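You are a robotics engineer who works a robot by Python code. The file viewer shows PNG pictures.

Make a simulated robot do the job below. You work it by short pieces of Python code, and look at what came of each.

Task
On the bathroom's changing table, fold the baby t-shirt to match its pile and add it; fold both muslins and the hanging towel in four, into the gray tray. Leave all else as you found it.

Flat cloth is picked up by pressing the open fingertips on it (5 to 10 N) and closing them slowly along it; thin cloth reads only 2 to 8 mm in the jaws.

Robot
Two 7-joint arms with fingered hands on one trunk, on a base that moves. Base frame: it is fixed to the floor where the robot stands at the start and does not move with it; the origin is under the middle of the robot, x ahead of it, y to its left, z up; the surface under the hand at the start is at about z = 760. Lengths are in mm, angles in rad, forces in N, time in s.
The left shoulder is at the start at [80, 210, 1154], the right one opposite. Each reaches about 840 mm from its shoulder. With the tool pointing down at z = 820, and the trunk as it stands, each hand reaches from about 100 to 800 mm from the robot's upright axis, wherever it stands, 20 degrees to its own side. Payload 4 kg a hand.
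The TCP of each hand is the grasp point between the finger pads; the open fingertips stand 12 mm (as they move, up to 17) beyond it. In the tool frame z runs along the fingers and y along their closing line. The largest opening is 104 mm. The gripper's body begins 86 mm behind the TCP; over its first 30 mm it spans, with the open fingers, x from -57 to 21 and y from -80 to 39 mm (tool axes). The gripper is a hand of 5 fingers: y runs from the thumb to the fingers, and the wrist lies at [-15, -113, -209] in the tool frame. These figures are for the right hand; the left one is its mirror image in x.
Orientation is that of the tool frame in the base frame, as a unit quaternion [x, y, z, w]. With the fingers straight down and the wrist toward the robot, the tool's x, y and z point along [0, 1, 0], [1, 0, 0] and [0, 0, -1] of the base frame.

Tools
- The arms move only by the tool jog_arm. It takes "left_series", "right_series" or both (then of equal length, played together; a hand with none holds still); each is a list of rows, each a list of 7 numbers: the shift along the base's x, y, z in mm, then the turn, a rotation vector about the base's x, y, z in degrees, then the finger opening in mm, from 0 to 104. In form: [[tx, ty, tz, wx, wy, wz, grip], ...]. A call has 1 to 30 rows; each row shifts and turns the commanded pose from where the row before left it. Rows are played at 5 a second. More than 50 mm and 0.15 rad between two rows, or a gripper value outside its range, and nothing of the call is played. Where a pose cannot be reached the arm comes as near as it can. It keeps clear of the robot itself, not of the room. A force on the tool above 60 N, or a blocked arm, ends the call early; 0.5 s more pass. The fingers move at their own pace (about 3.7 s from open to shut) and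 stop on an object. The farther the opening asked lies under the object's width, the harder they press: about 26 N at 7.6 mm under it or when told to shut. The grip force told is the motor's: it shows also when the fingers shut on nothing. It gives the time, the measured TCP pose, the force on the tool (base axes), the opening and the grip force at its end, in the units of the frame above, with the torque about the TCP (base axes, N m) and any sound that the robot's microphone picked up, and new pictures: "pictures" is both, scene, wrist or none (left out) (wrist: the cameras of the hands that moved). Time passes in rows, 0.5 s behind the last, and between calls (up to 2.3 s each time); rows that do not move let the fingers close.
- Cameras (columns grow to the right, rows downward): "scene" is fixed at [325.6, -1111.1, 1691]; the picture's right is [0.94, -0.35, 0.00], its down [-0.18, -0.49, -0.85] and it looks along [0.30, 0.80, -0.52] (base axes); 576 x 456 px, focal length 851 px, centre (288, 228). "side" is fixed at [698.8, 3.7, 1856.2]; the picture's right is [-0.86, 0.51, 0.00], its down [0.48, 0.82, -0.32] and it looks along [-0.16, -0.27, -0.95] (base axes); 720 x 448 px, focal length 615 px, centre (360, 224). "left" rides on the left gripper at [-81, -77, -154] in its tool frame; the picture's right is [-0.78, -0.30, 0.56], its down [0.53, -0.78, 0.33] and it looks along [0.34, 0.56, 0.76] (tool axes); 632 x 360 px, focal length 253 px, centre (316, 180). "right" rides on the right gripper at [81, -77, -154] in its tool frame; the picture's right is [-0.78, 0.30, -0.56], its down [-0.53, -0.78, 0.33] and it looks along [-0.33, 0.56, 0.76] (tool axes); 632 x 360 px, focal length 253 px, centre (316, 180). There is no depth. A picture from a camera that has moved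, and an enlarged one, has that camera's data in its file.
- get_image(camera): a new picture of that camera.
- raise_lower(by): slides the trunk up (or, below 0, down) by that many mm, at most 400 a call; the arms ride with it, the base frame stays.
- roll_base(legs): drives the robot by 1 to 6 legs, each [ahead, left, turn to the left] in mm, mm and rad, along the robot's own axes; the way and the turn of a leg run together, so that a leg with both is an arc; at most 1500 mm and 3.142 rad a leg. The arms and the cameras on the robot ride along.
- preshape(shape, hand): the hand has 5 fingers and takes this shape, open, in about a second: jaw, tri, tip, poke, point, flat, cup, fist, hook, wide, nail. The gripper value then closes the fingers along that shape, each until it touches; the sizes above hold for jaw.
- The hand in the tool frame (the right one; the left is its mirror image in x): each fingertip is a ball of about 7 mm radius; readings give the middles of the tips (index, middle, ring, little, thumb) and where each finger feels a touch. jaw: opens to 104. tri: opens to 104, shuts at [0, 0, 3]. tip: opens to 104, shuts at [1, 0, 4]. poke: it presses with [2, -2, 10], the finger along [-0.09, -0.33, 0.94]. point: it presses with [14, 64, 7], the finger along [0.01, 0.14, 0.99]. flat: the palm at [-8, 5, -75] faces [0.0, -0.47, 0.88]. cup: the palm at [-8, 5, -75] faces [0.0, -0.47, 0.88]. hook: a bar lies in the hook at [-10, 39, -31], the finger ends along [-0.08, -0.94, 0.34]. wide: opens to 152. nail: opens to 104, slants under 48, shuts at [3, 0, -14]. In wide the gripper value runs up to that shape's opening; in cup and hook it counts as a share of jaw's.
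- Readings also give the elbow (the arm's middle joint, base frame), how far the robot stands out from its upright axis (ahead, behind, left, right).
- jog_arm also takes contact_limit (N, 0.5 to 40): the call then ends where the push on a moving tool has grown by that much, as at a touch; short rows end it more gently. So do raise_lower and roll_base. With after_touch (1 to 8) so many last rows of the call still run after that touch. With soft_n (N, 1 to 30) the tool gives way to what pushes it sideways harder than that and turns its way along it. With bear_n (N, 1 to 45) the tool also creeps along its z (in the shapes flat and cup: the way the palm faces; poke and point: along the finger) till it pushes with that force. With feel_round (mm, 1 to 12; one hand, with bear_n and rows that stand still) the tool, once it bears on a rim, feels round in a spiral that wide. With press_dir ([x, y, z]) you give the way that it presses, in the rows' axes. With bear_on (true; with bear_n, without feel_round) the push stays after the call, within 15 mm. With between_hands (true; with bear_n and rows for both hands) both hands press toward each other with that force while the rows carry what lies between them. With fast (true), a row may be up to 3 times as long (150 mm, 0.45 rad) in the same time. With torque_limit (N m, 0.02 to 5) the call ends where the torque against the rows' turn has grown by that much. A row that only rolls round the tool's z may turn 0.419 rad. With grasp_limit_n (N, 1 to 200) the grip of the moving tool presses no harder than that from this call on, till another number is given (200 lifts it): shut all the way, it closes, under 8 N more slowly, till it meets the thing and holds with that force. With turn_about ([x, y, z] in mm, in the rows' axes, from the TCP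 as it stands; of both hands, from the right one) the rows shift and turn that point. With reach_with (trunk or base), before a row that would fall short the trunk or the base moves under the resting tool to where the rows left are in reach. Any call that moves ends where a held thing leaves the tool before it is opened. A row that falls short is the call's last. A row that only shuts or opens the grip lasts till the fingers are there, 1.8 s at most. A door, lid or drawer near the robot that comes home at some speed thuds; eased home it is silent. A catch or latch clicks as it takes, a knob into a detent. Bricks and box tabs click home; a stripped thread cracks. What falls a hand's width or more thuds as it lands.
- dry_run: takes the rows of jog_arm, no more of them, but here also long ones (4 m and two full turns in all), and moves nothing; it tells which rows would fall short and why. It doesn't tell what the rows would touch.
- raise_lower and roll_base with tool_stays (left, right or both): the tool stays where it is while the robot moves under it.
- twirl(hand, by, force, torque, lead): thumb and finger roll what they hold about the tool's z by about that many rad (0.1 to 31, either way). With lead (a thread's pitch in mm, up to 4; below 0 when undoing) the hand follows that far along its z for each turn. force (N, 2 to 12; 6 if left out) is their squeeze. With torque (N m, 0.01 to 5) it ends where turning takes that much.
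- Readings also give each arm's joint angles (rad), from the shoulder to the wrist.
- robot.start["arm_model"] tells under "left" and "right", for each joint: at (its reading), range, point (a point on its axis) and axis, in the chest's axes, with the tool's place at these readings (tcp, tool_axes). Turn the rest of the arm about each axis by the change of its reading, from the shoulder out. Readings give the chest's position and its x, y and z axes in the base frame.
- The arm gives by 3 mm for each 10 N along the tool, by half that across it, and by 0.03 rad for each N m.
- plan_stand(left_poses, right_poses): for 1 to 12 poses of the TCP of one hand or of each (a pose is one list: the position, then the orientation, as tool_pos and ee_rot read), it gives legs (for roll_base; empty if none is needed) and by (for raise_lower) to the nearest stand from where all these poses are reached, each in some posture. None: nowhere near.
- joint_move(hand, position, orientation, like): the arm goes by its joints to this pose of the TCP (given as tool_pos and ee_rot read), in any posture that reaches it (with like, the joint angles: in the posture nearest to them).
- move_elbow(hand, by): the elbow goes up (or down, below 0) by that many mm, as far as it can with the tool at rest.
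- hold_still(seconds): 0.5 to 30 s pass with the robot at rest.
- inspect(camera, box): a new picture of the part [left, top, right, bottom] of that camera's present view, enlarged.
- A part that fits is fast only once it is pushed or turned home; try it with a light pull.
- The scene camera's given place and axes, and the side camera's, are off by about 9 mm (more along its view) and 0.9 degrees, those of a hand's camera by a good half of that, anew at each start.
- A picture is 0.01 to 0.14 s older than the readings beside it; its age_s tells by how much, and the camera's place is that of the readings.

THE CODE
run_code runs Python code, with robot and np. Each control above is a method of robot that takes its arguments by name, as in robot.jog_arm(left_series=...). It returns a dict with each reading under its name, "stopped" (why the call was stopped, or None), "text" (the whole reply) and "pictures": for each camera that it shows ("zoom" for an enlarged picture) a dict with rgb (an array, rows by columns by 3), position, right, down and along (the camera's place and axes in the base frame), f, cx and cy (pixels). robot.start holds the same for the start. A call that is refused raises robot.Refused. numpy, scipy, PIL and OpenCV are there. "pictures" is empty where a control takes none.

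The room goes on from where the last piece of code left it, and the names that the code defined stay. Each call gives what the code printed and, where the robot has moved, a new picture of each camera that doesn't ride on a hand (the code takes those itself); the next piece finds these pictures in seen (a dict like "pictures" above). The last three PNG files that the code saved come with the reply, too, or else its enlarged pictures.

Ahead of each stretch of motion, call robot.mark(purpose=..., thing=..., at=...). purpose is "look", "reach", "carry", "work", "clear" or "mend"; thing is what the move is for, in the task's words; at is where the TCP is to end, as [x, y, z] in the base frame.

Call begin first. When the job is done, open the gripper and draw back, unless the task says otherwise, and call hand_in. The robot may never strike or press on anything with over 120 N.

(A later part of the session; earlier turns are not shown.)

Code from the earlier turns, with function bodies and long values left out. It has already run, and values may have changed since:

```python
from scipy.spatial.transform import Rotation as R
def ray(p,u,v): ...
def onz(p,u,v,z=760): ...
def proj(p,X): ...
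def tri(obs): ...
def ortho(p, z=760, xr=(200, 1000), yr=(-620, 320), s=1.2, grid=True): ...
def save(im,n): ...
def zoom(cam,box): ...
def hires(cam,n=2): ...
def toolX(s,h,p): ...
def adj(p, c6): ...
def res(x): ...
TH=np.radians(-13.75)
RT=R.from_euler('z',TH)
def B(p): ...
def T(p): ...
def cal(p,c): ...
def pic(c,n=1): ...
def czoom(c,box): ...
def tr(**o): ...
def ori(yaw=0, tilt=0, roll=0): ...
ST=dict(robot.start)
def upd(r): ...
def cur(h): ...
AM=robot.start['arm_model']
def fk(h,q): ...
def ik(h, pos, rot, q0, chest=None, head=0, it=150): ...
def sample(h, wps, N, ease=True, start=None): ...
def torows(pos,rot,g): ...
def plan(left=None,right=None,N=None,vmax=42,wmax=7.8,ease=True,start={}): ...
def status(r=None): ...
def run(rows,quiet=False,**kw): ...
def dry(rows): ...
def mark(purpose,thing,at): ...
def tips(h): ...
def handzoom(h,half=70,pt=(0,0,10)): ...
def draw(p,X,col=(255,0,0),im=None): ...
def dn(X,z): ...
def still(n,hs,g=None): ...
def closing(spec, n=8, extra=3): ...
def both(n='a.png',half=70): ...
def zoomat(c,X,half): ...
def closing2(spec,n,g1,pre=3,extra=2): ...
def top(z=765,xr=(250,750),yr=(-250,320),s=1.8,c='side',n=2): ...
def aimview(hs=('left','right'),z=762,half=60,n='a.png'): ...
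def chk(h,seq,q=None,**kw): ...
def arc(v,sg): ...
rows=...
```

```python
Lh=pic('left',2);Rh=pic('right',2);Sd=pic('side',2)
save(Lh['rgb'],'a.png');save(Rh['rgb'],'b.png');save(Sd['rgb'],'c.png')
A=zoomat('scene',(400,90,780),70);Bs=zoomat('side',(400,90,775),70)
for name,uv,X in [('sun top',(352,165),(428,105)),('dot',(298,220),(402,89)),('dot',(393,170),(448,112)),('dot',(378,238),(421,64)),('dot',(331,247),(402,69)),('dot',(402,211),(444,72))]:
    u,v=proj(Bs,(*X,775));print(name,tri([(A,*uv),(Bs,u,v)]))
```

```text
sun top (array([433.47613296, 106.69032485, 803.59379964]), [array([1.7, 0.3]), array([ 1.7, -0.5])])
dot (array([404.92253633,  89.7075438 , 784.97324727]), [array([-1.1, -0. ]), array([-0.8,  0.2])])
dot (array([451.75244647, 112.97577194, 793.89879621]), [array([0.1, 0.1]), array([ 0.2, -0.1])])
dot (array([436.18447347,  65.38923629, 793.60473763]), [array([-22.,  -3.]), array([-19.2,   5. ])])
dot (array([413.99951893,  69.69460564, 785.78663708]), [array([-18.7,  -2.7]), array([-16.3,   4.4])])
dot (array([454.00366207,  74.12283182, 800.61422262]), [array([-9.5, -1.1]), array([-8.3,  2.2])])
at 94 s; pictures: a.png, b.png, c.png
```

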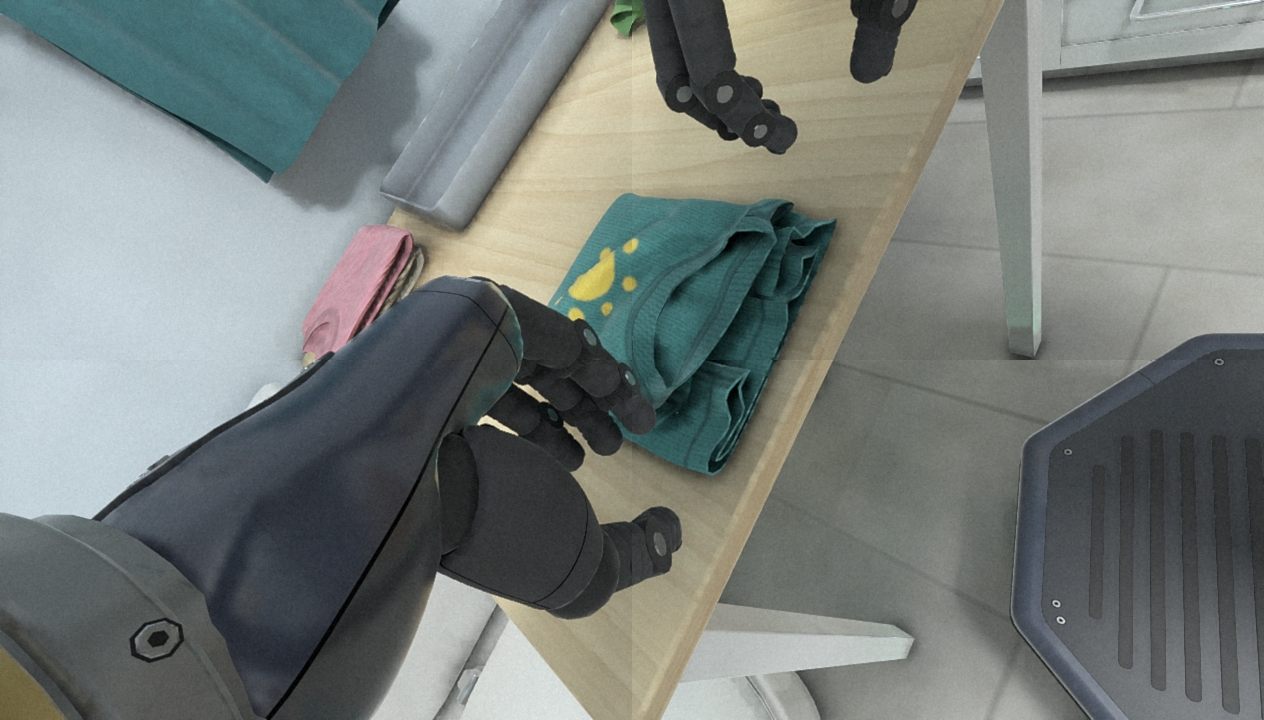

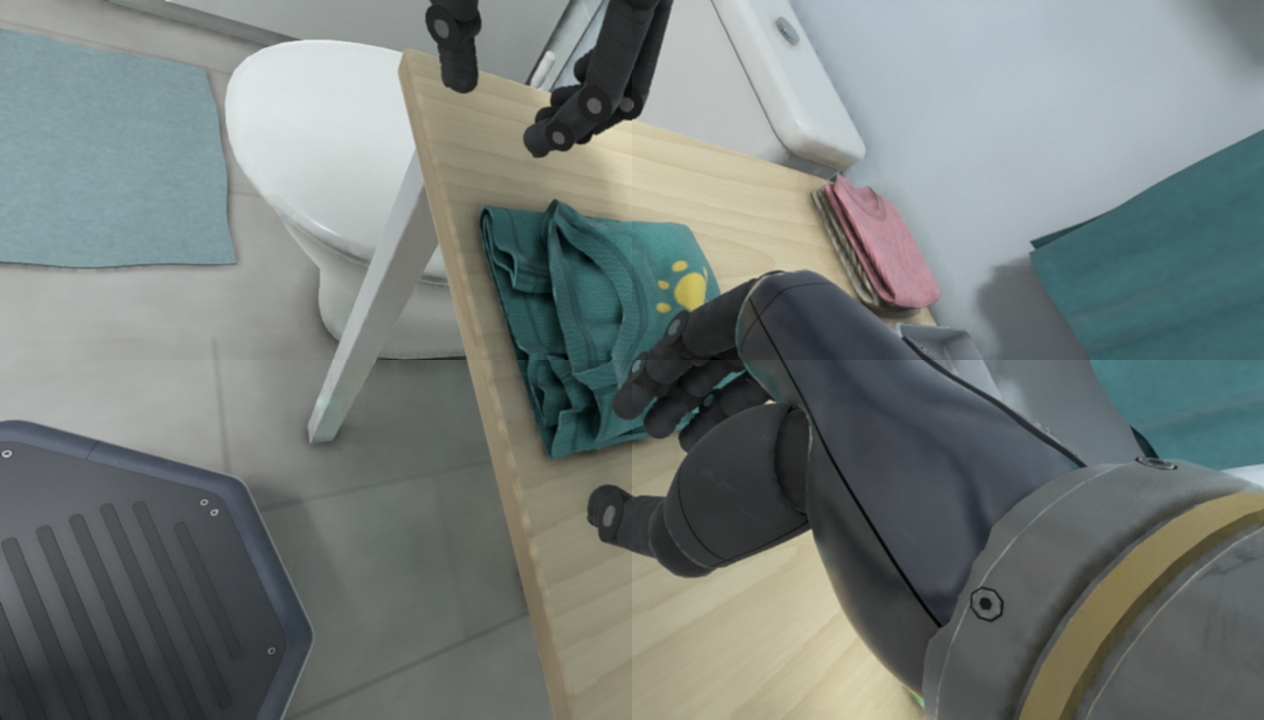

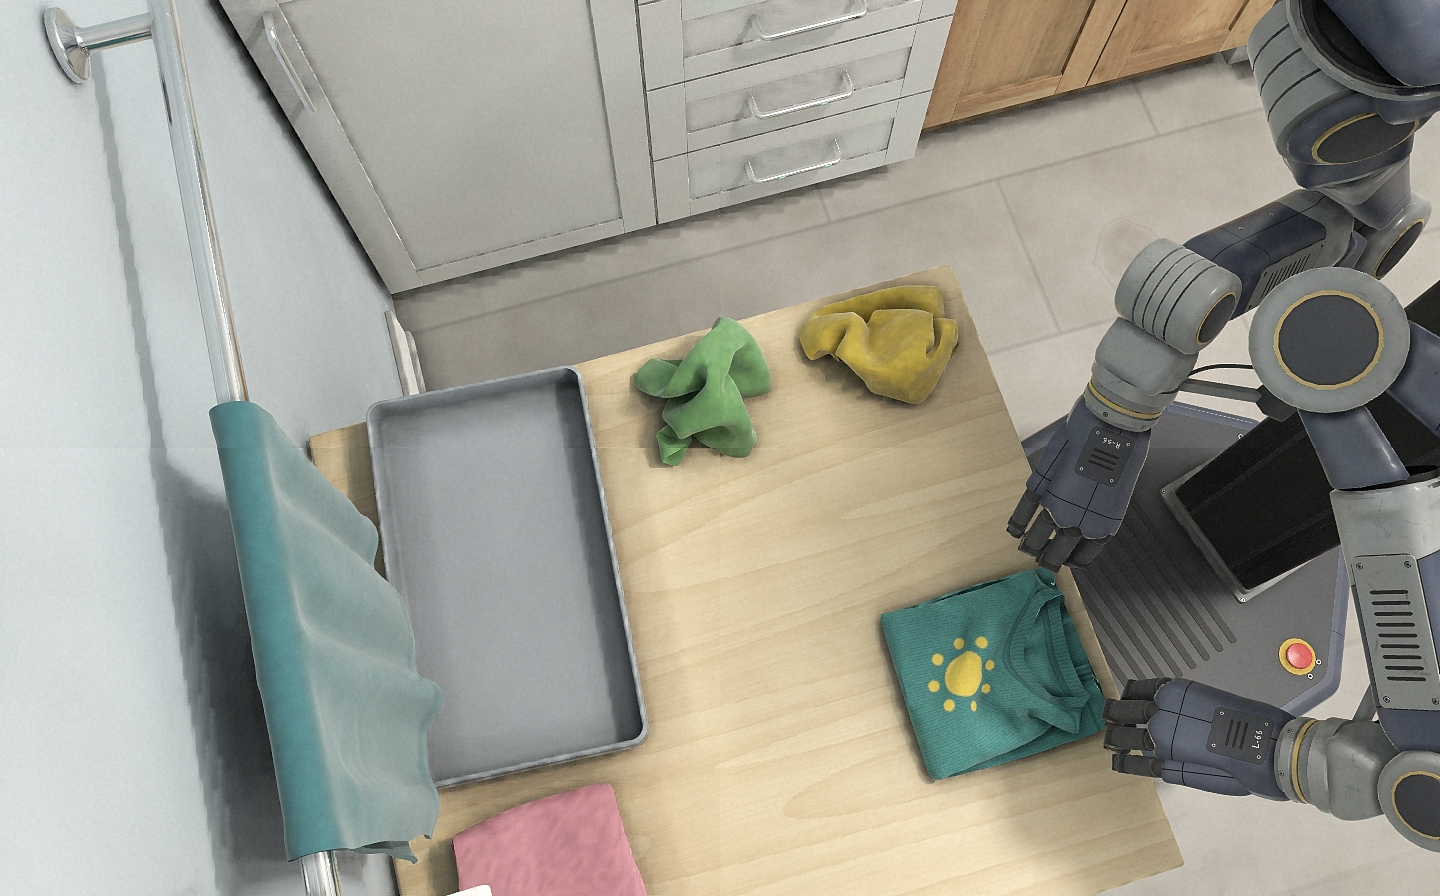

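```python
print('legL',onz(Rh,320,440,0),onz(Lh,908,642,0),'legR',onz(Lh,1025,355,0))
print(tri([(Rh,240,480),(Lh,1012,615)]),tri([(Rh,312,637),(Lh,1025,440)]))
zb=tri([(Rh,240,480),(Lh,1012,615)])[0][2]
print(onz(Rh,20,422,zb),onz(Lh,1200,336,zb),onz(Sd,1115,390,zb),onz(Sd,1340,690,zb),'col',onz(Sd,1165,490,zb+40),onz(Sd,1243,600,zb+40))
print('towel',tri([(Rh,1031,252),(Lh,275,178)]),tri([(Rh,1031,242),(Lh,268,183)]))
def stand(u,v,hd,z=1154): return dict(chest=B((u,v,z))+[0,0,0],head=TH+np.radians(hd))
for st in [(90,30,0,1154),(110,20,0,1080),(120,0,5,1080)]:
    print(st);k=stand(*st)
    chk('left',[((345,150,780),ori(60)),((600,240,840),ori(-20,15)),((872,235,810),ori(-25,28))],q=[-0.4,0.5,0.5,1.6,-0.3,-1.2,0],**k)
    chk('right',[((460,150,780),ori(105)),((600,115,840),ori(25,15)),((872,115,810),ori(20,28))],q=[0.4,0.8,-1,1.3,0.6,-1.1,0],**k)
```

```text
legL [334.36131797 252.91659309   0.        ] [322.74934393 261.92994605   0.        ] legR [ 327.70573805 -246.27425211    0.        ]
(array([213.09697105, 155.09454132, 240.65233036]), [array([ 0. , -0.1]), array([-0.,  0.])]) (array([261.5422025 , -39.96532037, 235.2661261 ]), [array([-0.4,  0.1]), array([-0.4, -0.1])])
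[ 44.60033774 254.62262949 240.65233036] [ 154.30834861 -209.89813145  240.65233036] [ -33.80985767 -260.1057319   240.65233036] [-155.22869781  210.51587619  240.65233036] col [-25.99006636 -98.01138087 280.65233036] [-64.55065912  68.23440853 280.65233036]
towel (array([898.65049701, 106.09168403, 889.4423597 ]), [array([ 1.7, -0.9]), array([1.6, 0.9])]) (array([894.02313108, 115.2788904 , 893.69566718]), [array([ 0.8, -0.4]), array([0.8, 0.4])])
(90, 30, 0, 1154)
left (345, 150, 780) [ 0.64 -0.75 -1.14  2.08 -1.3  -1.52  1.31] err 0.0 m 0.4 [-13. 130. 941.] [275.  59. 989.]
left (600, 240, 840) [ 0.72  0.21 -0.54  1.87  0.52 -1.23 -0.45] err 0.0 m 0.7 [196. 279. 857.] [ 451.  310. 1013.]
left (872, 235, 810) [ 0.2   0.99 -0.15  0.41  1.18 -0.61 -1.23] err 0.0 m 0.37 [402. 293. 974.] [698. 332. 941.]
right (460, 150, 780) [ 0.14  0.84 -1.29  1.38  1.26 -1.17 -0.8 ] err 0.0 m 0.83 [ 383. -229.  952.] [504.  44. 989.]
right (600, 115, 840) [ 0.04  0.54 -0.92  1.61 -0.01 -1.14  0.56] err 0.0 m 0.87 [ 310. -200.  891.] [ 458.   32. 1013.]
right (872, 115, 810) [-0.4   1.23 -0.65  0.03  0.41 -0.05  0.26] err 79.3 m 0.0 [ 427.  -80. 1040.] [687.  50. 964.]
(110, 20, 0, 1080)
left (345, 150, 780) [-1.65  0.1   0.44  2.31 -1.11 -2.01  1.36] err 294.9 m 0.0 [178. 220. 780.] [ 252.   47. 1014.]
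left (600, 240, 840) [ 0.15  0.32  0.16  2.03  0.46 -1.57 -0.48] err 0.0 m 0.44 [263. 239. 789.] [ 451.  310. 1013.]
left (872, 235, 810) [ 0.17  0.92  0.07  0.78  0.76 -0.85 -0.93] err 0.0 m 0.75 [411. 267. 883.] [698. 332. 941.]
right (460, 150, 780) [ 0.14  1.04 -1.34  1.54  1.37 -1.2  -0.58] err 0.0 m 0.81 [ 439. -242.  926.] [504.  44. 989.]
right (600, 115, 840) [ 0.14  0.92 -1.24  1.74  0.24 -1.35  0.87] err 0.0 m 0.66 [ 417. -241.  894.] [ 458.   32. 1013.]
right (872, 115, 810) [-0.2   1.14 -0.86  0.54  0.21 -0.45  0.61] err 0.0 m 0.51 [ 451. -149.  943.] [691.  33. 941.]
(120, 0, 5, 1080)
left (345, 150, 780) [-1.32  0.05  0.09  2.34 -1.04 -2.01  1.36] err 282.5 m 0.0 [176. 222. 779.] [ 255.   48. 1012.]
left (600, 240, 840) [ 0.3   0.35 -0.07  1.98  0.53 -1.54 -0.45] err 0.0 m 0.47 [256. 251. 792.] [ 451.  310. 1013.]
left (872, 235, 810) [ 0.16  0.97 -0.09  0.7   0.9  -0.81 -0.94] err 0.0 m 0.66 [407. 277. 894.] [698. 332. 941.]
right (460, 150, 780) [ 0.19  1.03 -1.36  1.6   1.31 -1.18 -0.48] err 0.0 m 0.83 [ 466. -246.  922.] [504.  44. 989.]
right (600, 115, 840) [ 0.18  0.88 -1.24  1.79  0.18 -1.42  0.91] err 0.0 m 0.58 [ 441. -240.  886.] [ 458.   32. 1013.]
right (872, 115, 810) [-0.09  1.07 -0.87  0.71  0.1  -0.56  0.71] err 0.0 m 0.68 [ 470. -171.  925.] [691.  33. 941.]
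at 94 s; pictures: none, as the robot has not moved
```

```python
rng=np.random.default_rng(0)
def allik(h,pos,o,n=14,**kw):
    rg=np.array(AM[h]['range']);out=[]
    for i in range(n):
        q,e,m,PP=ik(h,pos,o,rng.uniform(rg[:,0]*0.8,rg[:,1]*0.8),it=90,**kw)
        if e<1 and not any(np.abs(q-a[0]).max()<0.5 for a in out): out.append((q,m,PP[3]))
    for q,m,el in sorted(out,key=lambda a:-a[1])[:4]: print('   ',q.round(2),round(m,2),el.round(0))
for st in [(0,0,13.75,1154),(0,0,13.75,1280),(0,80,13.75,1200),(40,90,25,1200)]:
    for y in (45,65):
        print(st,y);allik('left',(345,152,780),ori(y),**stand(*st))
```

```text
(0, 0, 13.75, 1154) 45
    [ 1.09 -0.57 -1.49  1.9   2.1   1.34 -2.36] 0.58 [-33.  70. 902.]
    [ 0.07  1.52 -2.22  1.9  -2.25  1.52 -0.53] 0.34 [ 306.  331. 1151.]
    [-0.94  0.07  0.16  1.9   2.49  1.75 -2.  ] 0.26 [ 24. 221. 853.]
    [-0.19  0.08 -0.64  1.9  -0.6  -1.78  1.19] 0.22 [ 34. 236. 854.]
(0, 0, 13.75, 1154) 65
    [ 1.25 -0.72 -1.58  1.77 -1.3  -1.41  1.09] 0.43 [-10.  27. 929.]
    [ 1.26 -0.75 -1.55  1.77  1.81  1.38 -2.06] 0.4 [-10.  20. 936.]
    [-1.63  1.5   2.16  1.77  1.06  0.61 -1.94] 0.23 [  61.  -74. 1144.]
    [-1.31  0.23  0.57  1.77  2.32  1.89 -1.79] 0.12 [ 40. 174. 858.]
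(0, 0, 13.75, 1280) 45
    [ 0.88 -0.39 -1.27  1.57 -0.95 -1.12  1.12] 0.77 [ -43.  125. 1004.]
    [ 0.96 -0.48 -1.24  1.57  2.12  1.03 -2.09] 0.67 [ -45.   95. 1017.]
    [-0.25 -0.05 -0.52  1.57 -0.66 -1.39  1.39] 0.62 [ -5. 234. 981.]
    [-0.84 -0.04  0.04  1.57 -0.63 -1.4   1.41] 0.61 [ -1. 241. 981.]
(0, 0, 13.75, 1280) 65
    [ 1.2  -0.54 -1.44  1.44 -1.19 -1.22  1.39] 0.61 [ -15.   71. 1024.]
    [ 1.23 -0.63 -1.36  1.44  1.86  1.14 -1.78] 0.52 [ -13.   47. 1040.]
    [-0.78  0.09 -0.04  1.44 -0.63 -1.63  1.71] 0.38 [ 32. 220. 979.]
    [-0.87  0.09  0.06  1.44  2.5   1.63 -1.44] 0.37 [ 31. 218. 979.]
(0, 80, 13.75, 1200) 45
    [ 1.07 -0.65 -1.56  1.63 -1.21 -1.27  1.07] 0.5 [-41. 134. 961.]
    [ 1.07 -0.69 -1.51  1.63  1.9   1.23 -2.09] 0.46 [-43. 122. 970.]
    [-1.22  0.17  0.24  1.63  2.45  1.72 -1.75] 0.29 [ 40. 274. 901.]
    [-1.07  0.17  0.07  1.63 -0.67 -1.74  1.41] 0.27 [ 45. 280. 901.]
(0, 80, 13.75, 1200) 65
    [-0.3   1.38 -2.16  1.48 -1.95  1.59 -0.3 ] 0.41 [ 322.  304. 1155.]
    [ 1.24 -0.76 -1.62  1.48 -1.4  -1.4   1.39] 0.39 [-14. 100. 983.]
    [ 1.24 -0.81 -1.57  1.48  1.69  1.36 -1.76] 0.34 [-15.  89. 993.]
    [-1.52  0.36  0.68  1.48  2.26  1.81 -1.56] 0.19 [ 39. 214. 914.]
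(40, 90, 25, 1200) 45
    [ 0.91 -0.67 -1.59  1.59 -1.23 -1.27  1.09] 0.48 [-40. 138. 964.]
    [ 0.91 -0.72 -1.54  1.59  1.87  1.23 -2.07] 0.44 [-43. 126. 974.]
    [-0.46  1.39 -2.2   1.59 -2.16  1.52 -0.49] 0.37 [ 318.  323. 1158.]
    [-1.03  0.21 -0.22  1.59 -0.61 -1.77  1.46] 0.23 [ 59. 294. 903.]
(40, 90, 25, 1200) 65
    [-0.52  1.38 -2.15  1.44 -1.94  1.59 -0.31] 0.41 [ 317.  305. 1153.]
    [ 1.07 -0.78 -1.65  1.44 -1.42 -1.41  1.42] 0.37 [-13. 106. 986.]
    [ 1.06 -0.82 -1.6   1.44  1.68  1.37 -1.73] 0.33 [-14.  97. 995.]
    [-1.53  0.35  0.42  1.44  2.34  1.86 -1.5 ] 0.14 [ 54. 234. 912.]
at 94 s; pictures: none, as the robot has not moved
```

```python
k=stand(0,0,13.75,1265)
OLp=ori(60,-4,-3);ORp=ori(120,-4,3)
q,e,m,PP=ik('left',(352,155,830),OLp,[-0.25,-0.05,-0.52,1.57,-0.66,-1.39,1.39],**k);print(q.round(2),e,m,PP[3]);qL=q
chk('left',[((352,155,775),OLp),((360,160,830),ori(55,0)),((450,205,840),ori(15,5)),((560,232,845),ori(-28,12))],q=q,**k)
chk('right',[((455,154,775),ORp),((465,155,830),ori(115,0)),((520,130,840),ori(75,5)),((560,128,845),ori(30,12))],q=[0.4,0.8,-1,1.3,0.6,-1.1,0],**k)
for st in [(125,10,5,1180),(125,10,5,1154),(130,10,13.75,1130)]:
    k=stand(*st);print(st)
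    chk('left',[((868,232,812),ori(-28,28))],q=[0.2,0.9,0,0.8,0.5,-0.8,-0.7],**k)
    chk('right',[((868,128,812),ori(28,28))],q=[0.4,0.8,-1,1.3,0.6,-1.1,0],**k)
```

```text
[-0.6   0.07 -0.15  1.7  -0.57 -1.7   1.48] 3.8885623863092934e-13 0.3087276751387269 [ 28.53398059 225.7012127  964.34745644]
left (352, 155, 775) [-0.65  0.04 -0.1   1.55 -0.57 -1.54  1.58] err 0.0 m 0.47 [ 19. 229. 964.] [280.  83. 991.]
left (360, 160, 830) [-0.83  0.09  0.07  1.67 -0.65 -1.66  1.38] err 0.0 m 0.35 [ 29. 219. 964.] [ 283.   76. 1039.]
left (450, 205, 840) [-0.56  0.08  0.21  1.67 -0.3  -1.07  0.42] err 0.0 m 0.9 [ 30. 218. 964.] [ 319.  186. 1039.]
left (560, 232, 845) [-0.09  0.47  0.12  1.16  0.59 -1.03 -0.92] err 0.0 m 0.98 [143. 240. 989.] [ 431.  318. 1026.]
right (455, 154, 775) [-0.03  0.84 -0.99  0.66  1.32 -1.21 -1.44] err 0.0 m 0.62 [ 339. -143. 1059.] [527.  82. 991.]
right (465, 155, 830) [ 0.14  0.85 -1.08  0.91  1.36 -1.21 -1.29] err 0.0 m 0.8 [ 345. -180. 1062.] [ 527.   59. 1039.]
right (520, 130, 840) [ 0.35  0.65 -1.    1.18  0.96 -0.95 -0.66] err 0.0 m 1.05 [ 295. -220. 1021.] [ 5.000e+02 -1.000e+00  1.039e+03]
right (560, 128, 845) [ 0.15  0.43 -0.77  1.32 -0.02 -0.83  0.43] err 0.0 m 1.18 [ 238. -187.  987.] [ 434.   38. 1026.]
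(125, 10, 5, 1180)
left (868, 232, 812) [ 0.1   0.94  0.11  0.42  1.05 -0.72 -1.39] err 0.0 m 0.38 [411. 268. 988.] [700. 338. 943.]
right (868, 128, 812) [-0.17  0.97 -0.73  0.45  0.3  -0.2   0.33] err 0.0 m 0.41 [ 455. -144. 1000.] [700.  22. 943.]
(125, 10, 5, 1154)
left (868, 232, 812) [ 0.11  0.92  0.05  0.53  1.01 -0.75 -1.25] err 0.0 m 0.49 [407. 271. 958.] [700. 338. 943.]
right (868, 128, 812) [-0.13  0.97 -0.74  0.56  0.3  -0.3   0.33] err 0.0 m 0.52 [ 457. -153.  973.] [700.  22. 943.]
(130, 10, 13.75, 1130)
left (868, 232, 812) [-0.06  1.08  0.09  0.32  1.01 -0.71 -1.3 ] err 0.0 m 0.29 [407. 277. 972.] [700. 338. 943.]
right (868, 128, 812) [ 0.15  0.84 -0.74  0.91  0.2  -0.49  0.36] err 0.0 m 0.87 [ 468. -168.  919.] [700.  22. 943.]
at 94 s; pictures: none, as the robot has not moved
```

```python
mark('reach','folded baby t-shirt (left edge)',(455,154,778))
r=upd(robot.raise_lower(by=110));status(r)
rows=plan(right=[(0.5,(430,90,915),ori(90,0),42),(1,(462,154,835),ORp,42)])
dry(rows);r=run(rows)
def jm(h,pos,o,like=None):
    kw={} if like is None else dict(like=[float(a) for a in like])
    r=upd(robot.joint_move(hand=h,position=[float(a) for a in B(pos)],orientation=[float(a) for a in (RT*o).as_quat()],**kw));status(r);return r
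r=jm('left',(345,155,850),OLp,qL)
```

```text
left [304.6 179.4 945.2] y [ 0.79 -0.61  0.07] z [ 0.06 -0.05 -1.  ] F [-1.  -0.4  0.2] w 27.6 gf 0.0 q [-1.12  1.42  2.12  2.25 -0.5  -1.68 -2.21] elb [ 205.  -18. 1231.]
right [310.6   5.7 943.6] y [0.64 0.77 0.07] z [ 0.04  0.06 -1.  ] F [-0.3 -1.3 -0.4] w 27.2 gf 0.0 q [ 0.42 -0.45 -0.64  2.39  0.1  -1.39 -0.54] elb [ -17. -170. 1001.]
13 rows: every row is in reach
right fingertips at the last pose, as now bent (base frame): [[474.0, 58.0, 831.0], [490.0, 63.0, 830.0], [506.0, 68.0, 833.0], [519.0, 75.0, 844.0], [491.0, 19.0, 834.0]]
  right joints allow a turn about the tool's z of: [1.745, -0.698]
left [304.3 179.4 945.8] y [ 0.79 -0.61  0.08] z [ 0.06 -0.05 -1.  ] F [-1.3 -1.1 -0.4] w 27.6 gf 0.0 q [-1.12  1.43  2.12  2.26 -0.5  -1.68 -2.22] elb [ 204.  -18. 1231.]
right [462.5 154.2 835.9] y [-0.49  0.87 -0.07] z [-0.01 -0.09 -1.  ] F [-0.9  0.1 -0.4] w 41.0 gf 0.0 q [-0.03  0.81 -0.74  0.87  1.08 -1.42 -1.31] elb [ 332. -143. 1046.]
left [344.9 155.3 850.5] y [ 0.5   0.86 -0.07] z [ 0.01 -0.09 -1.  ] F [-0.8 -0.7  1.6] w 27.6 gf 0.1 q [-0.64  0.06 -0.12  1.79 -0.58 -1.77  1.45] elb [ 28. 226. 964.]
right [461.9 154.7 835.6] y [-0.49  0.87 -0.07] z [-0.01 -0.09 -1.  ] F [ 0.2 -0.3 -0.4] w 41.0 gf 0.1 q [-0.03  0.81 -0.74  0.87  1.08 -1.42 -1.31] elb [ 331. -144. 1047.]
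at 104 s; pictures: scene, side
```

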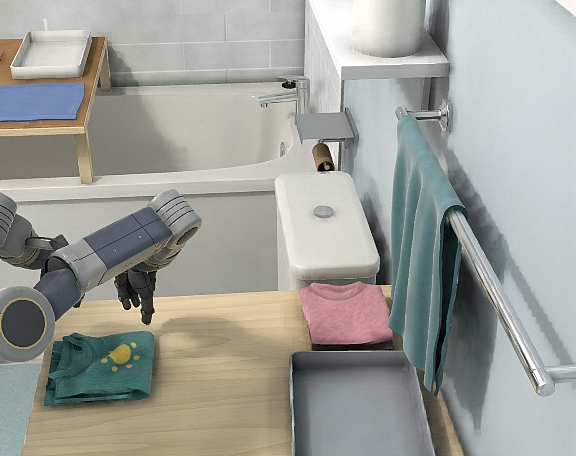

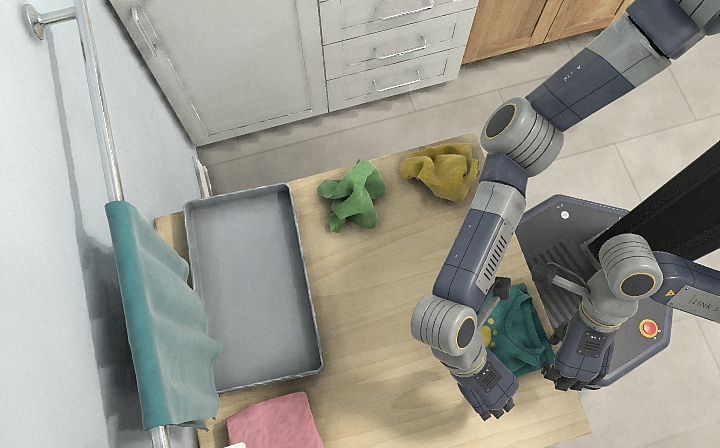

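```python
rows=plan(left=[(1,(352,156,806),OLp,42)],right=[(1,(456,155,806),ORp,42)],N=4)
dry(rows);r=run(rows)
ims=[]
for h in('left','right'):
    p=handzoom(h,70,pt=(0,0,25));t=tips(h);X=dn(t,762);X[4,2]=780;ims.append(draw(p,X,(255,255,0)))
save(np.vstack(ims),'a.png');print(tips('left').round(1),tips('right').round(1))
```

```text
4 rows: every row is in reach
left fingertips at the last pose, as now bent (base frame): [[398.0, 78.0, 801.0], [385.0, 90.0, 800.0], [373.0, 102.0, 803.0], [364.0, 115.0, 814.0], [363.0, 52.0, 804.0]]
right fingertips at the last pose, as now bent (base frame): [[466.0, 66.0, 801.0], [482.0, 71.0, 800.0], [498.0, 76.0, 802.0], [511.0, 84.0, 814.0], [488.0, 13.0, 805.0]]
  left joints allow a turn about the tool's z of: [3.142, -0.698]
  right joints allow a turn about the tool's z of: [1.396, -0.524]
left [352.4 155.8 805.5] y [ 0.49  0.87 -0.07] z [ 0.01 -0.09 -1.  ] F [-1.6 -0.8  1.7] w 40.6 gf 0.1 q [-0.64  0.04 -0.12  1.66 -0.57 -1.63  1.53] elb [ 21. 229. 964.]
right [455.9 154.7 806.1] y [-0.5   0.86 -0.07] z [-0.01 -0.09 -1.  ] F [ 0.1  0.  -1.5] w 41.0 gf 0.1 q [-0.05  0.78 -0.74  0.81  1.08 -1.36 -1.37] elb [ 324. -141. 1041.]
[[372.  176.4 800.1]
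 [357.1 185.9 799.4]
 [342.1 193.7 801.4]
 [329.  204.2 813.2]
 [338.1 130.7 804.8]] [[436.6 175.2 800.1]
 [451.4 184.5 799.4]
 [466.5 192.4 801.8]
 [476.9 203.2 813.9]
 [470.6 129.6 804.7]]
at 106 s; pictures: scene, side, a.png
```

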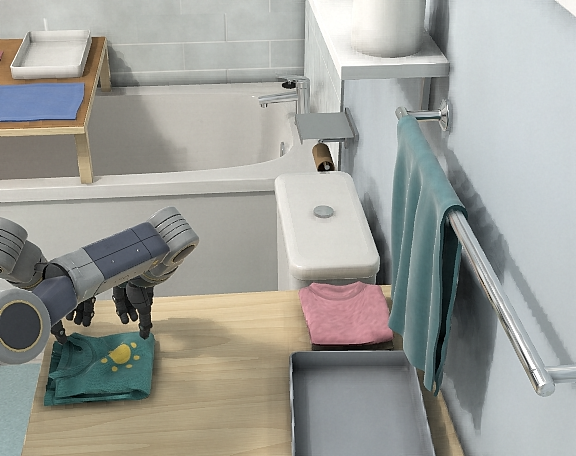

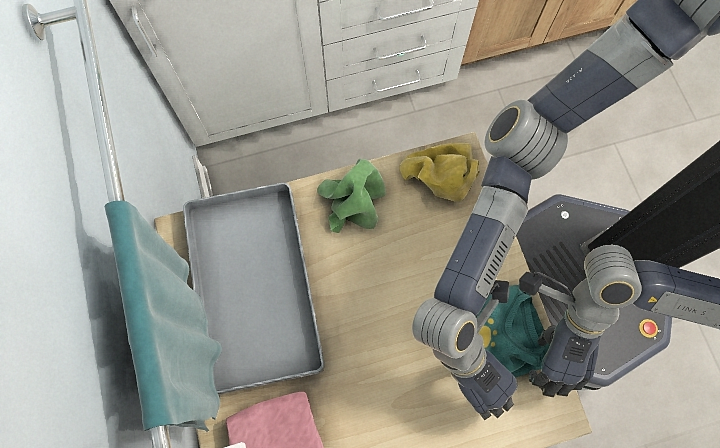

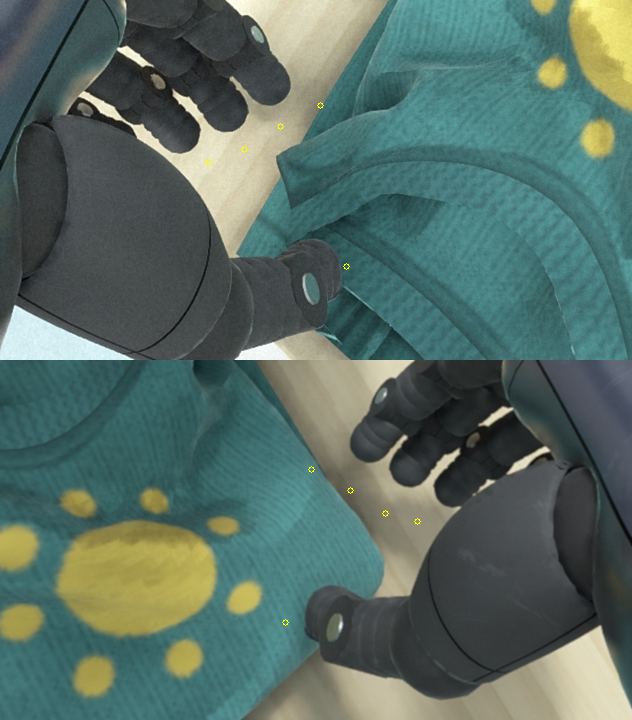

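```python
run(plan(left=[(1,(358,157,779),None,None)],right=[(1,(458,156,779),None,None)],N=3),quiet=True)
mark('work','folded baby t-shirt (pinch left edge)',(463,147,774))
r=run(closing2({'left':-10,'right':-10},6,20,extra=1),bear_n=7)
print(ST['left_fingertips'],ST['right_fingertips'])
L,Rr=both('a.png',55)
```

```text
left_touch: [-, [15.3, 13.4, 10.6], -, -, -]
  left joints allow a turn about the tool's z of: [4.538, -2.094]
  right joints allow a turn about the tool's z of: [1.396, -0.349]
left [354.1 148.4 772.2] y [ 0.49  0.87 -0.07] z [ 0.02 -0.09 -1.  ] F [1.8 1.4 7. ] w 18.5 gf 3.1 q [-0.64  0.04 -0.13  1.54 -0.58 -1.54  1.61] elb [ 22. 228. 964.]
right [462.8 147.8 774.1] y [-0.5   0.86 -0.07] z [-0.01 -0.08 -1.  ] F [-1.3  1.1  9. ] w 17.6 gf 3.2 q [-0.08  0.78 -0.72  0.66  1.1  -1.3  -1.48] elb [ 323. -134. 1042.]
[[-6.2, 14.8, 3.8], [11.4, 16.2, 3.3], [27.0, 11.7, 1.0], [42.8, 14.6, -12.4], [-0.6, -5.8, 0.5]] [[6.6, 14.1, 2.9], [-11.2, 15.1, 3.0], [-28.1, 13.1, 1.4], [-43.2, 13.6, -11.9], [2.0, -7.1, 0.6]]
at 110 s; pictures: scene, side, a.png
```

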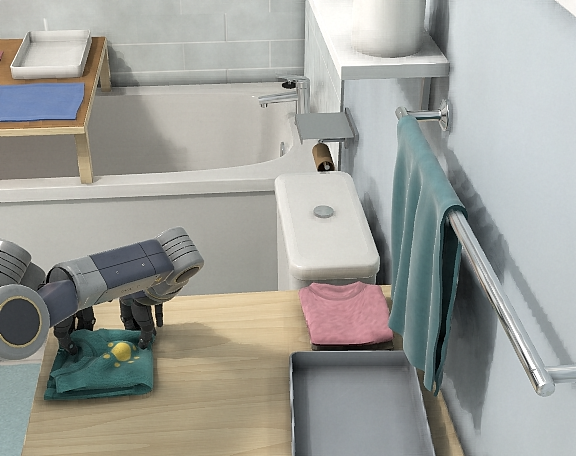

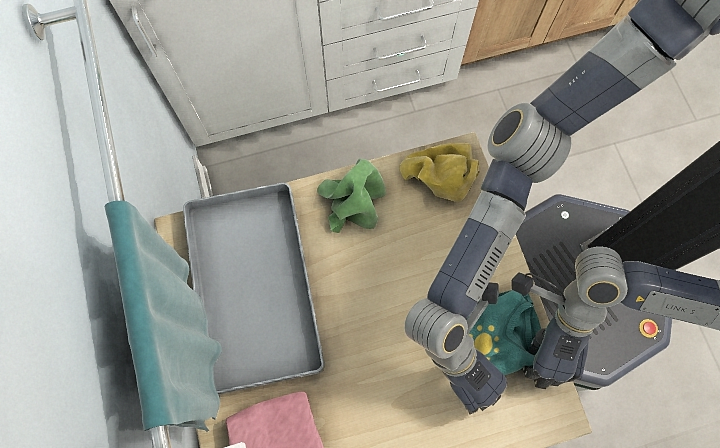

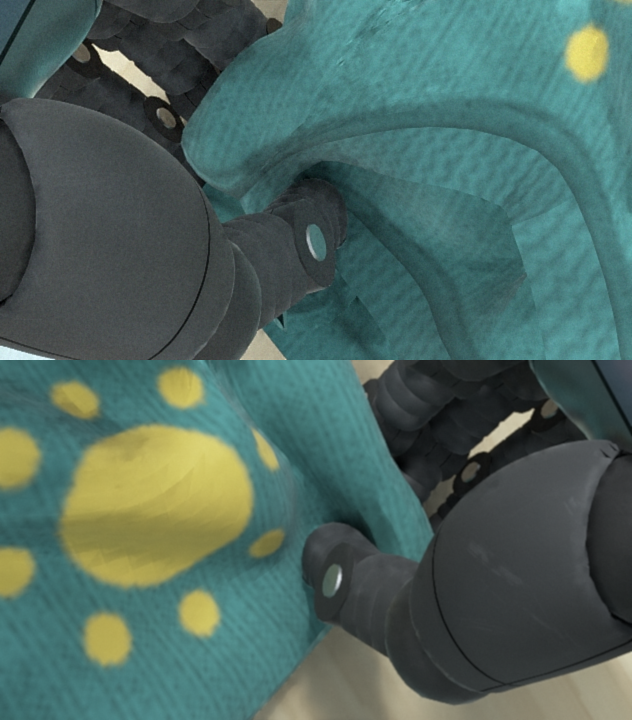

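```python
run({h:[[0,0,0,0,0,0,g] for g in (14,8,2.5,2.5,2.5)] for h in('left','right')},quiet=True)
print(ST['left_gripper_width'],ST['right_gripper_width'],ST['left_fingertips'],ST['right_fingertips'])
mark('carry','folded baby t-shirt',(464,146,818))
r=run(plan(left=[(1,(354,146,818),ori(60,4,-3),None)],right=[(1,(464,146,818),ori(120,4,3),None)],N=5))
L,Rr=both('a.png',100)
save(zoomat('scene',(400,90,790),70)['rgb'],'b.png')
save(zoomat('side',(400,110,790),70)['rgb'],'c.png')
```

```text
12.2 11.3 [[-6.3, 12.8, 3.6], [10.9, 12.0, 2.8], [26.5, 7.8, 1.7], [43.1, 10.7, -11.9], [-0.5, -6.8, 0.7]] [[5.4, 12.4, 4.3], [-11.4, 10.9, 3.1], [-26.5, 7.6, 0.2], [-42.7, 9.1, -12.4], [2.1, -5.8, -0.7]]
  left joints allow a turn about the tool's z of: [3.316, -2.269]
  right joints allow a turn about the tool's z of: [1.745, -0.524]
left [352.9 145.6 814.9] y [0.5  0.86 0.07] z [ 0.07  0.03 -1.  ] F [ 1.3 -0.6  0.1] w 12.0 gf 12.1 q [-0.7   0.06 -0.19  1.61 -0.71 -1.69  1.62] elb [ 29. 226. 964.]
right [463.5 144.4 813.8] y [-0.49  0.87  0.07] z [-0.09  0.03 -1.  ] F [-1.7  0.2 -0.5] w 7.8 gf 12.1 q [-0.    0.77 -0.66  0.77  1.17 -1.4  -1.5 ] elb [ 322. -150. 1038.]
at 114 s; pictures: scene, side, a.png, b.png, c.png
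```

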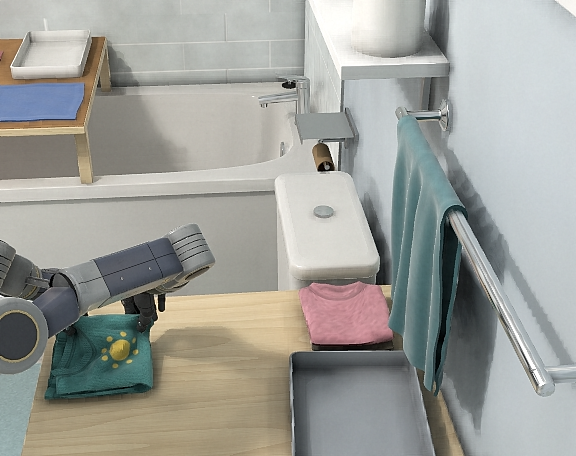

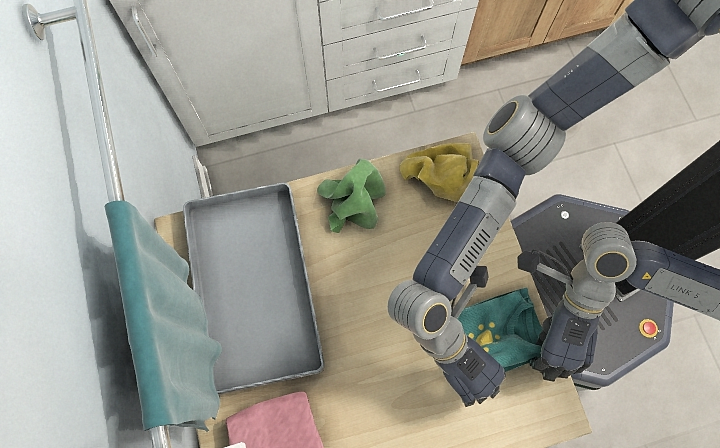

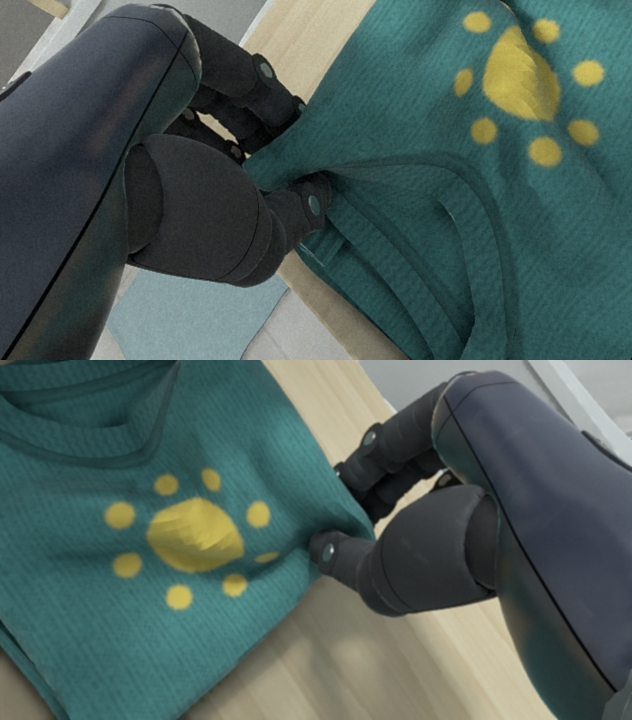

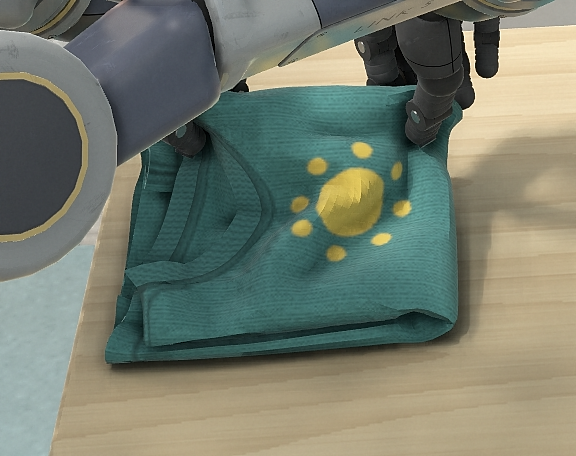

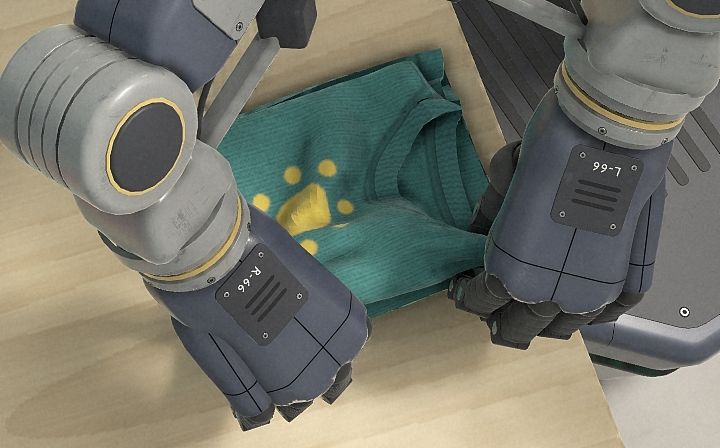

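```python
def pairwp(seq,half=55,dy=30,roll=3):
    # seq: (t,(u,v,z),phi,tilt)
    Lw=[];Rw=[]
    for t,M,phi,tl in seq:
        n=np.array([-np.sin(np.radians(phi)),np.cos(np.radians(phi)),0]);M=np.array(M,float)
        Lw.append((t,M+half*n,ori(phi-dy,tl,-roll),None));Rw.append((t,M-half*n,ori(phi+dy,tl,roll),None))
    return dict(left=Lw,right=Rw)
rows=plan(**pairwp([(0.3,(440,166,835),66,6),(0.65,(505,170,840),30,9),(1,(580,161,842),0,14)]),N=18)
dry(rows)
mark('carry','folded baby t-shirt to its pile',(857,116,812))
r=run(rows)
L,Rr=both('a.png',130)
save(top(772),'c.png')
```

```text
18 rows: every row is in reach
left fingertips at the last pose, as now bent (base frame): [[621.0, 58.0, 841.0], [632.0, 71.0, 841.0], [640.0, 86.0, 841.0], [650.0, 98.0, 853.0], [611.0, 75.0, 839.0]]
right fingertips at the last pose, as now bent (base frame): [[599.0, -24.0, 840.0], [602.0, -42.0, 840.0], [601.0, -60.0, 842.0], [605.0, -75.0, 853.0], [584.0, -35.0, 839.0]]
  left joints allow a turn about the tool's z of: [1.047, -2.618]
  right joints allow a turn about the tool's z of: [2.443, -2.094]
left [580.6 216.4 841.3] y [ 0.84 -0.48  0.24] z [ 0.18 -0.17 -0.97] F [-0.5 -1.2 -0.2] w 12.0 gf 12.0 q [-0.12  0.53  0.18  1.05  0.66 -1.03 -1.  ] elb [163. 235. 996.]
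right [581.2 106.8 842.1] y [0.84 0.49 0.24] z [ 0.18  0.16 -0.97] F [-0.8 -0.5 -1. ] w 0.0 gf 0.5 q [ 0.02  0.35 -0.43  1.32  0.08 -0.75  0.14] elb [ 214. -174.  977.]
at 119 s; pictures: scene, side, a.png, c.png
```

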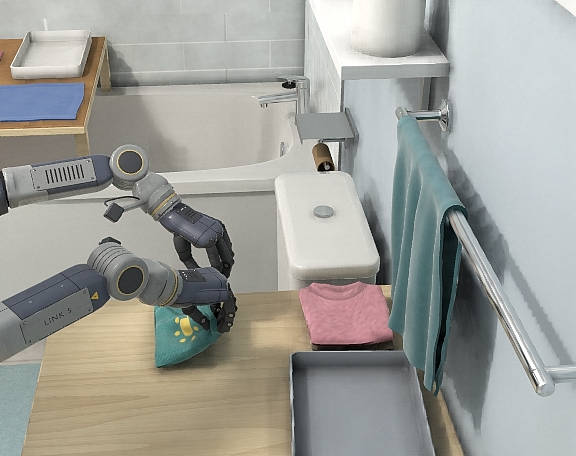

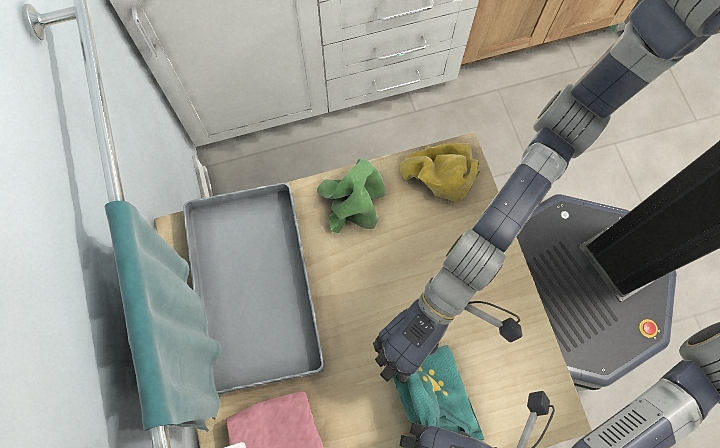

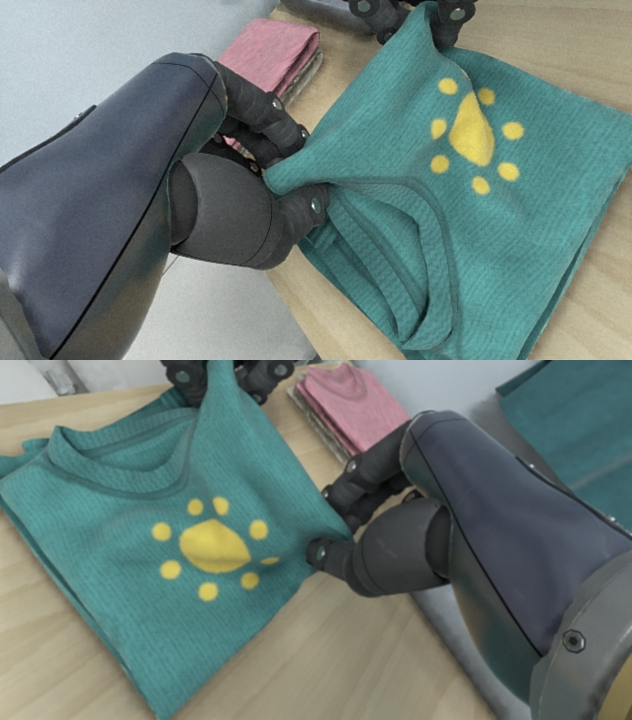

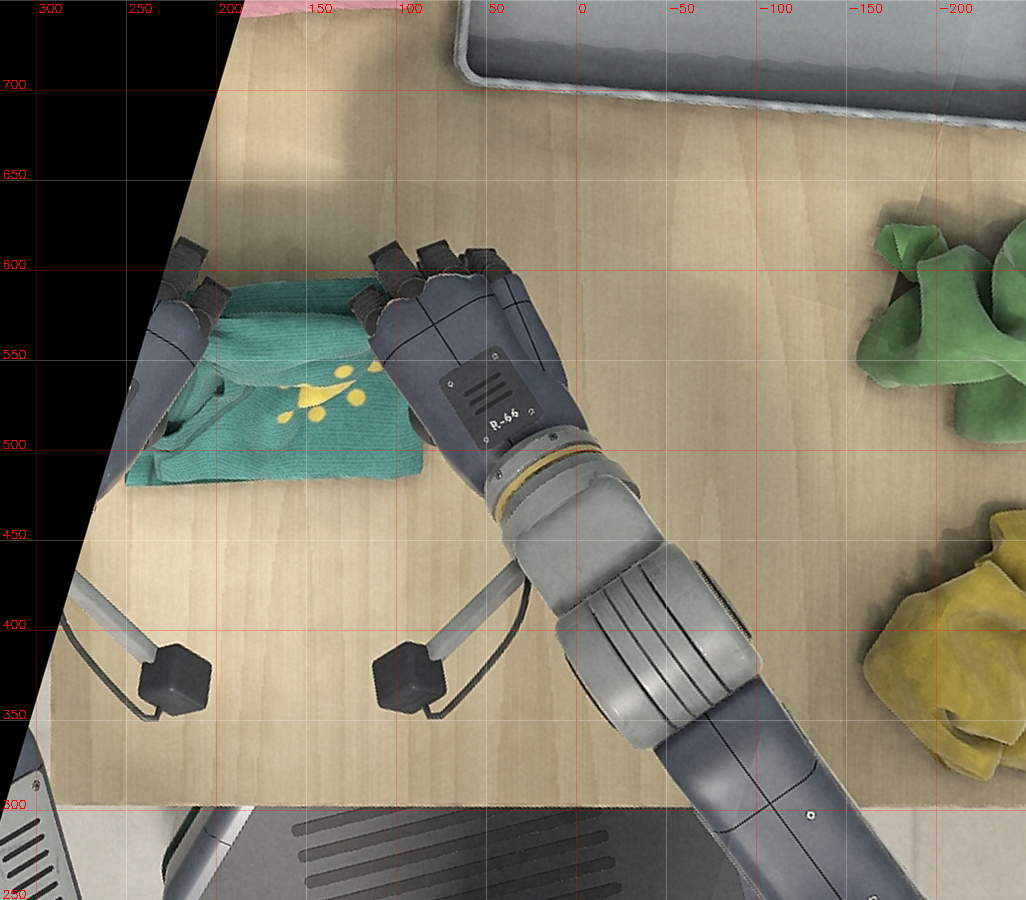

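```python
def base_now():
    x,y,hd=ST['robot x, y, heading'];p=T((x,y,0));return p[0],p[1],np.degrees(hd-TH)
def leg_to(u,v,hd=None):
    u0,v0,h0=base_now();d=R.from_euler('z',-h0,degrees=True).apply([u-u0,v-v0,0]);turn=0 if hd is None else np.radians(hd-h0)
    if abs(turn)>1e-3:
        # constant-twist arc that ends at d
        V=np.array([[np.sin(turn),-(1-np.cos(turn))],[1-np.cos(turn),np.sin(turn)]])/turn;d=np.linalg.solve(V,d[:2])
    return [float(d[0]),float(d[1]),float(turn)]
print(base_now(),leg_to(126,9))
r=upd(robot.roll_base(legs=[leg_to(126,9)]));status(r);print(base_now())
r=upd(robot.raise_lower(by=-140,tool_stays='both'));status(r);print(ST['chest position'])
L,Rr=both('a.png',130)
```

```text
(np.float64(-1.9922811681426147), np.float64(-0.6934087878476158), np.float64(14.036478897565413)) [126.52165969588899, -21.63921995707923, 0.0]
left [707.3 224.9 841.6] y [ 0.84 -0.48  0.25] z [ 0.19 -0.17 -0.97] F [-1.5 -0.8  0.7] w 12.0 gf 11.8 q [-0.12  0.53  0.18  1.05  0.66 -1.03 -1.  ] elb [289. 245. 996.]
right [707.6 114.6 842.4] y [0.84 0.49 0.24] z [ 0.18  0.16 -0.97] F [-0.6 -0.1 -0.8] w 0.0 gf 0.1 q [ 0.02  0.35 -0.43  1.32  0.08 -0.75  0.14] elb [ 340. -166.  977.]
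(np.float64(125.69198508842709), np.float64(11.401968449817085), np.float64(13.75))
left [707.  224.7 842.6] y [ 0.84 -0.48  0.25] z [ 0.19 -0.17 -0.97] F [-1.  -1.2  0.4] w 12.0 gf 12.0 q [-0.11  0.67  0.15  1.34  0.55 -1.36 -0.72] elb [324. 250. 877.]
right [707.7 115.1 843.3] y [0.84 0.49 0.24] z [ 0.18  0.16 -0.97] F [-0.3  0.5  0.4] w 0.0 gf 0.6 q [ 0.01  0.53 -0.41  1.6   0.13 -1.19  0.17] elb [ 388. -154.  856.]
[128.0, -21.4, 1124.2]
at 124 s; pictures: scene, side, a.png
```

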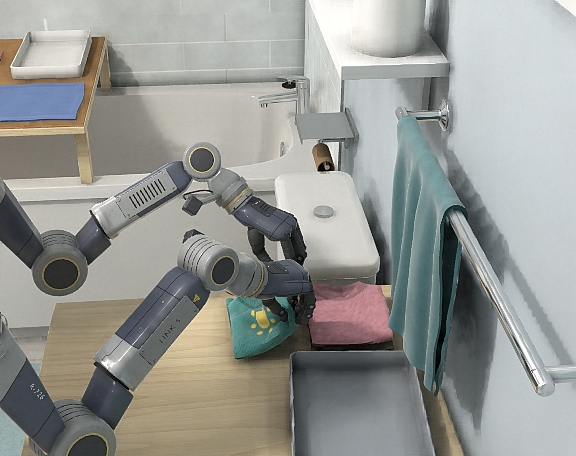

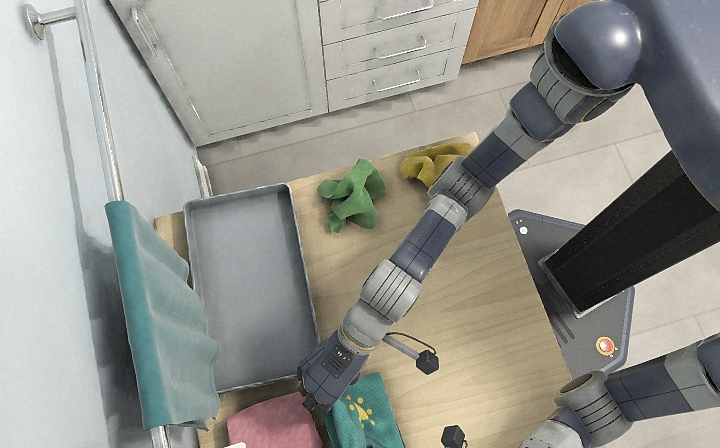

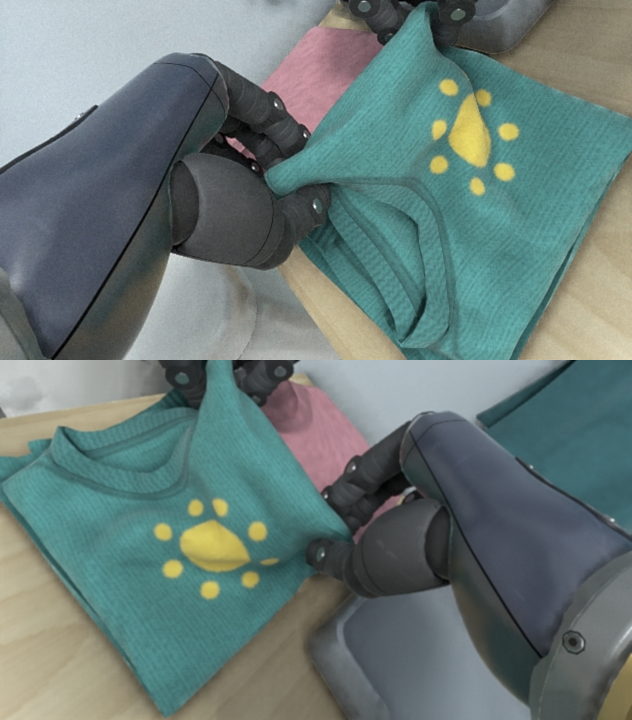

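```python
rows=plan(**pairwp([(0.4,(762,171,885),0,20),(0.72,(818,171,862),0,26),(1,(850,171,826),0,29)],dy=28),N=14)
dry(rows)
r=run(rows)
L,Rr=both('a.png',130)
save(zoomat('scene',(815,170,810),70)['rgb'],'b.png')
```

```text
14 rows: every row is in reach
left fingertips at the last pose, as now bent (base frame): [[884.0, 4.0, 828.0], [896.0, 17.0, 828.0], [903.0, 32.0, 827.0], [911.0, 46.0, 839.0], [873.0, 19.0, 822.0]]
right fingertips at the last pose, as now bent (base frame): [[861.0, -80.0, 825.0], [865.0, -98.0, 825.0], [862.0, -116.0, 825.0], [861.0, -132.0, 835.0], [847.0, -91.0, 817.0]]
  left joints allow a turn about the tool's z of: [0.349, -1.92]
  right joints allow a turn about the tool's z of: [1.92, -1.396]
left [850.3 226.1 825. ] y [ 0.77 -0.41  0.49] z [ 0.4  -0.28 -0.87] F [-2.2 -1.2  1.5] w 12.0 gf 11.7 q [-0.1   1.    0.25  0.56  0.83 -0.86 -1.18] elb [394. 259. 945.]
right [849.8 115.3 826.3] y [0.77 0.41 0.49] z [ 0.4   0.28 -0.87] F [-1.4 -0.1  1. ] w 0.0 gf 0.5 q [ 0.05  0.7  -0.36  1.09  0.27 -0.59  0.01] elb [ 430. -149.  882.]
at 128 s; pictures: scene, side, a.png, b.png
```

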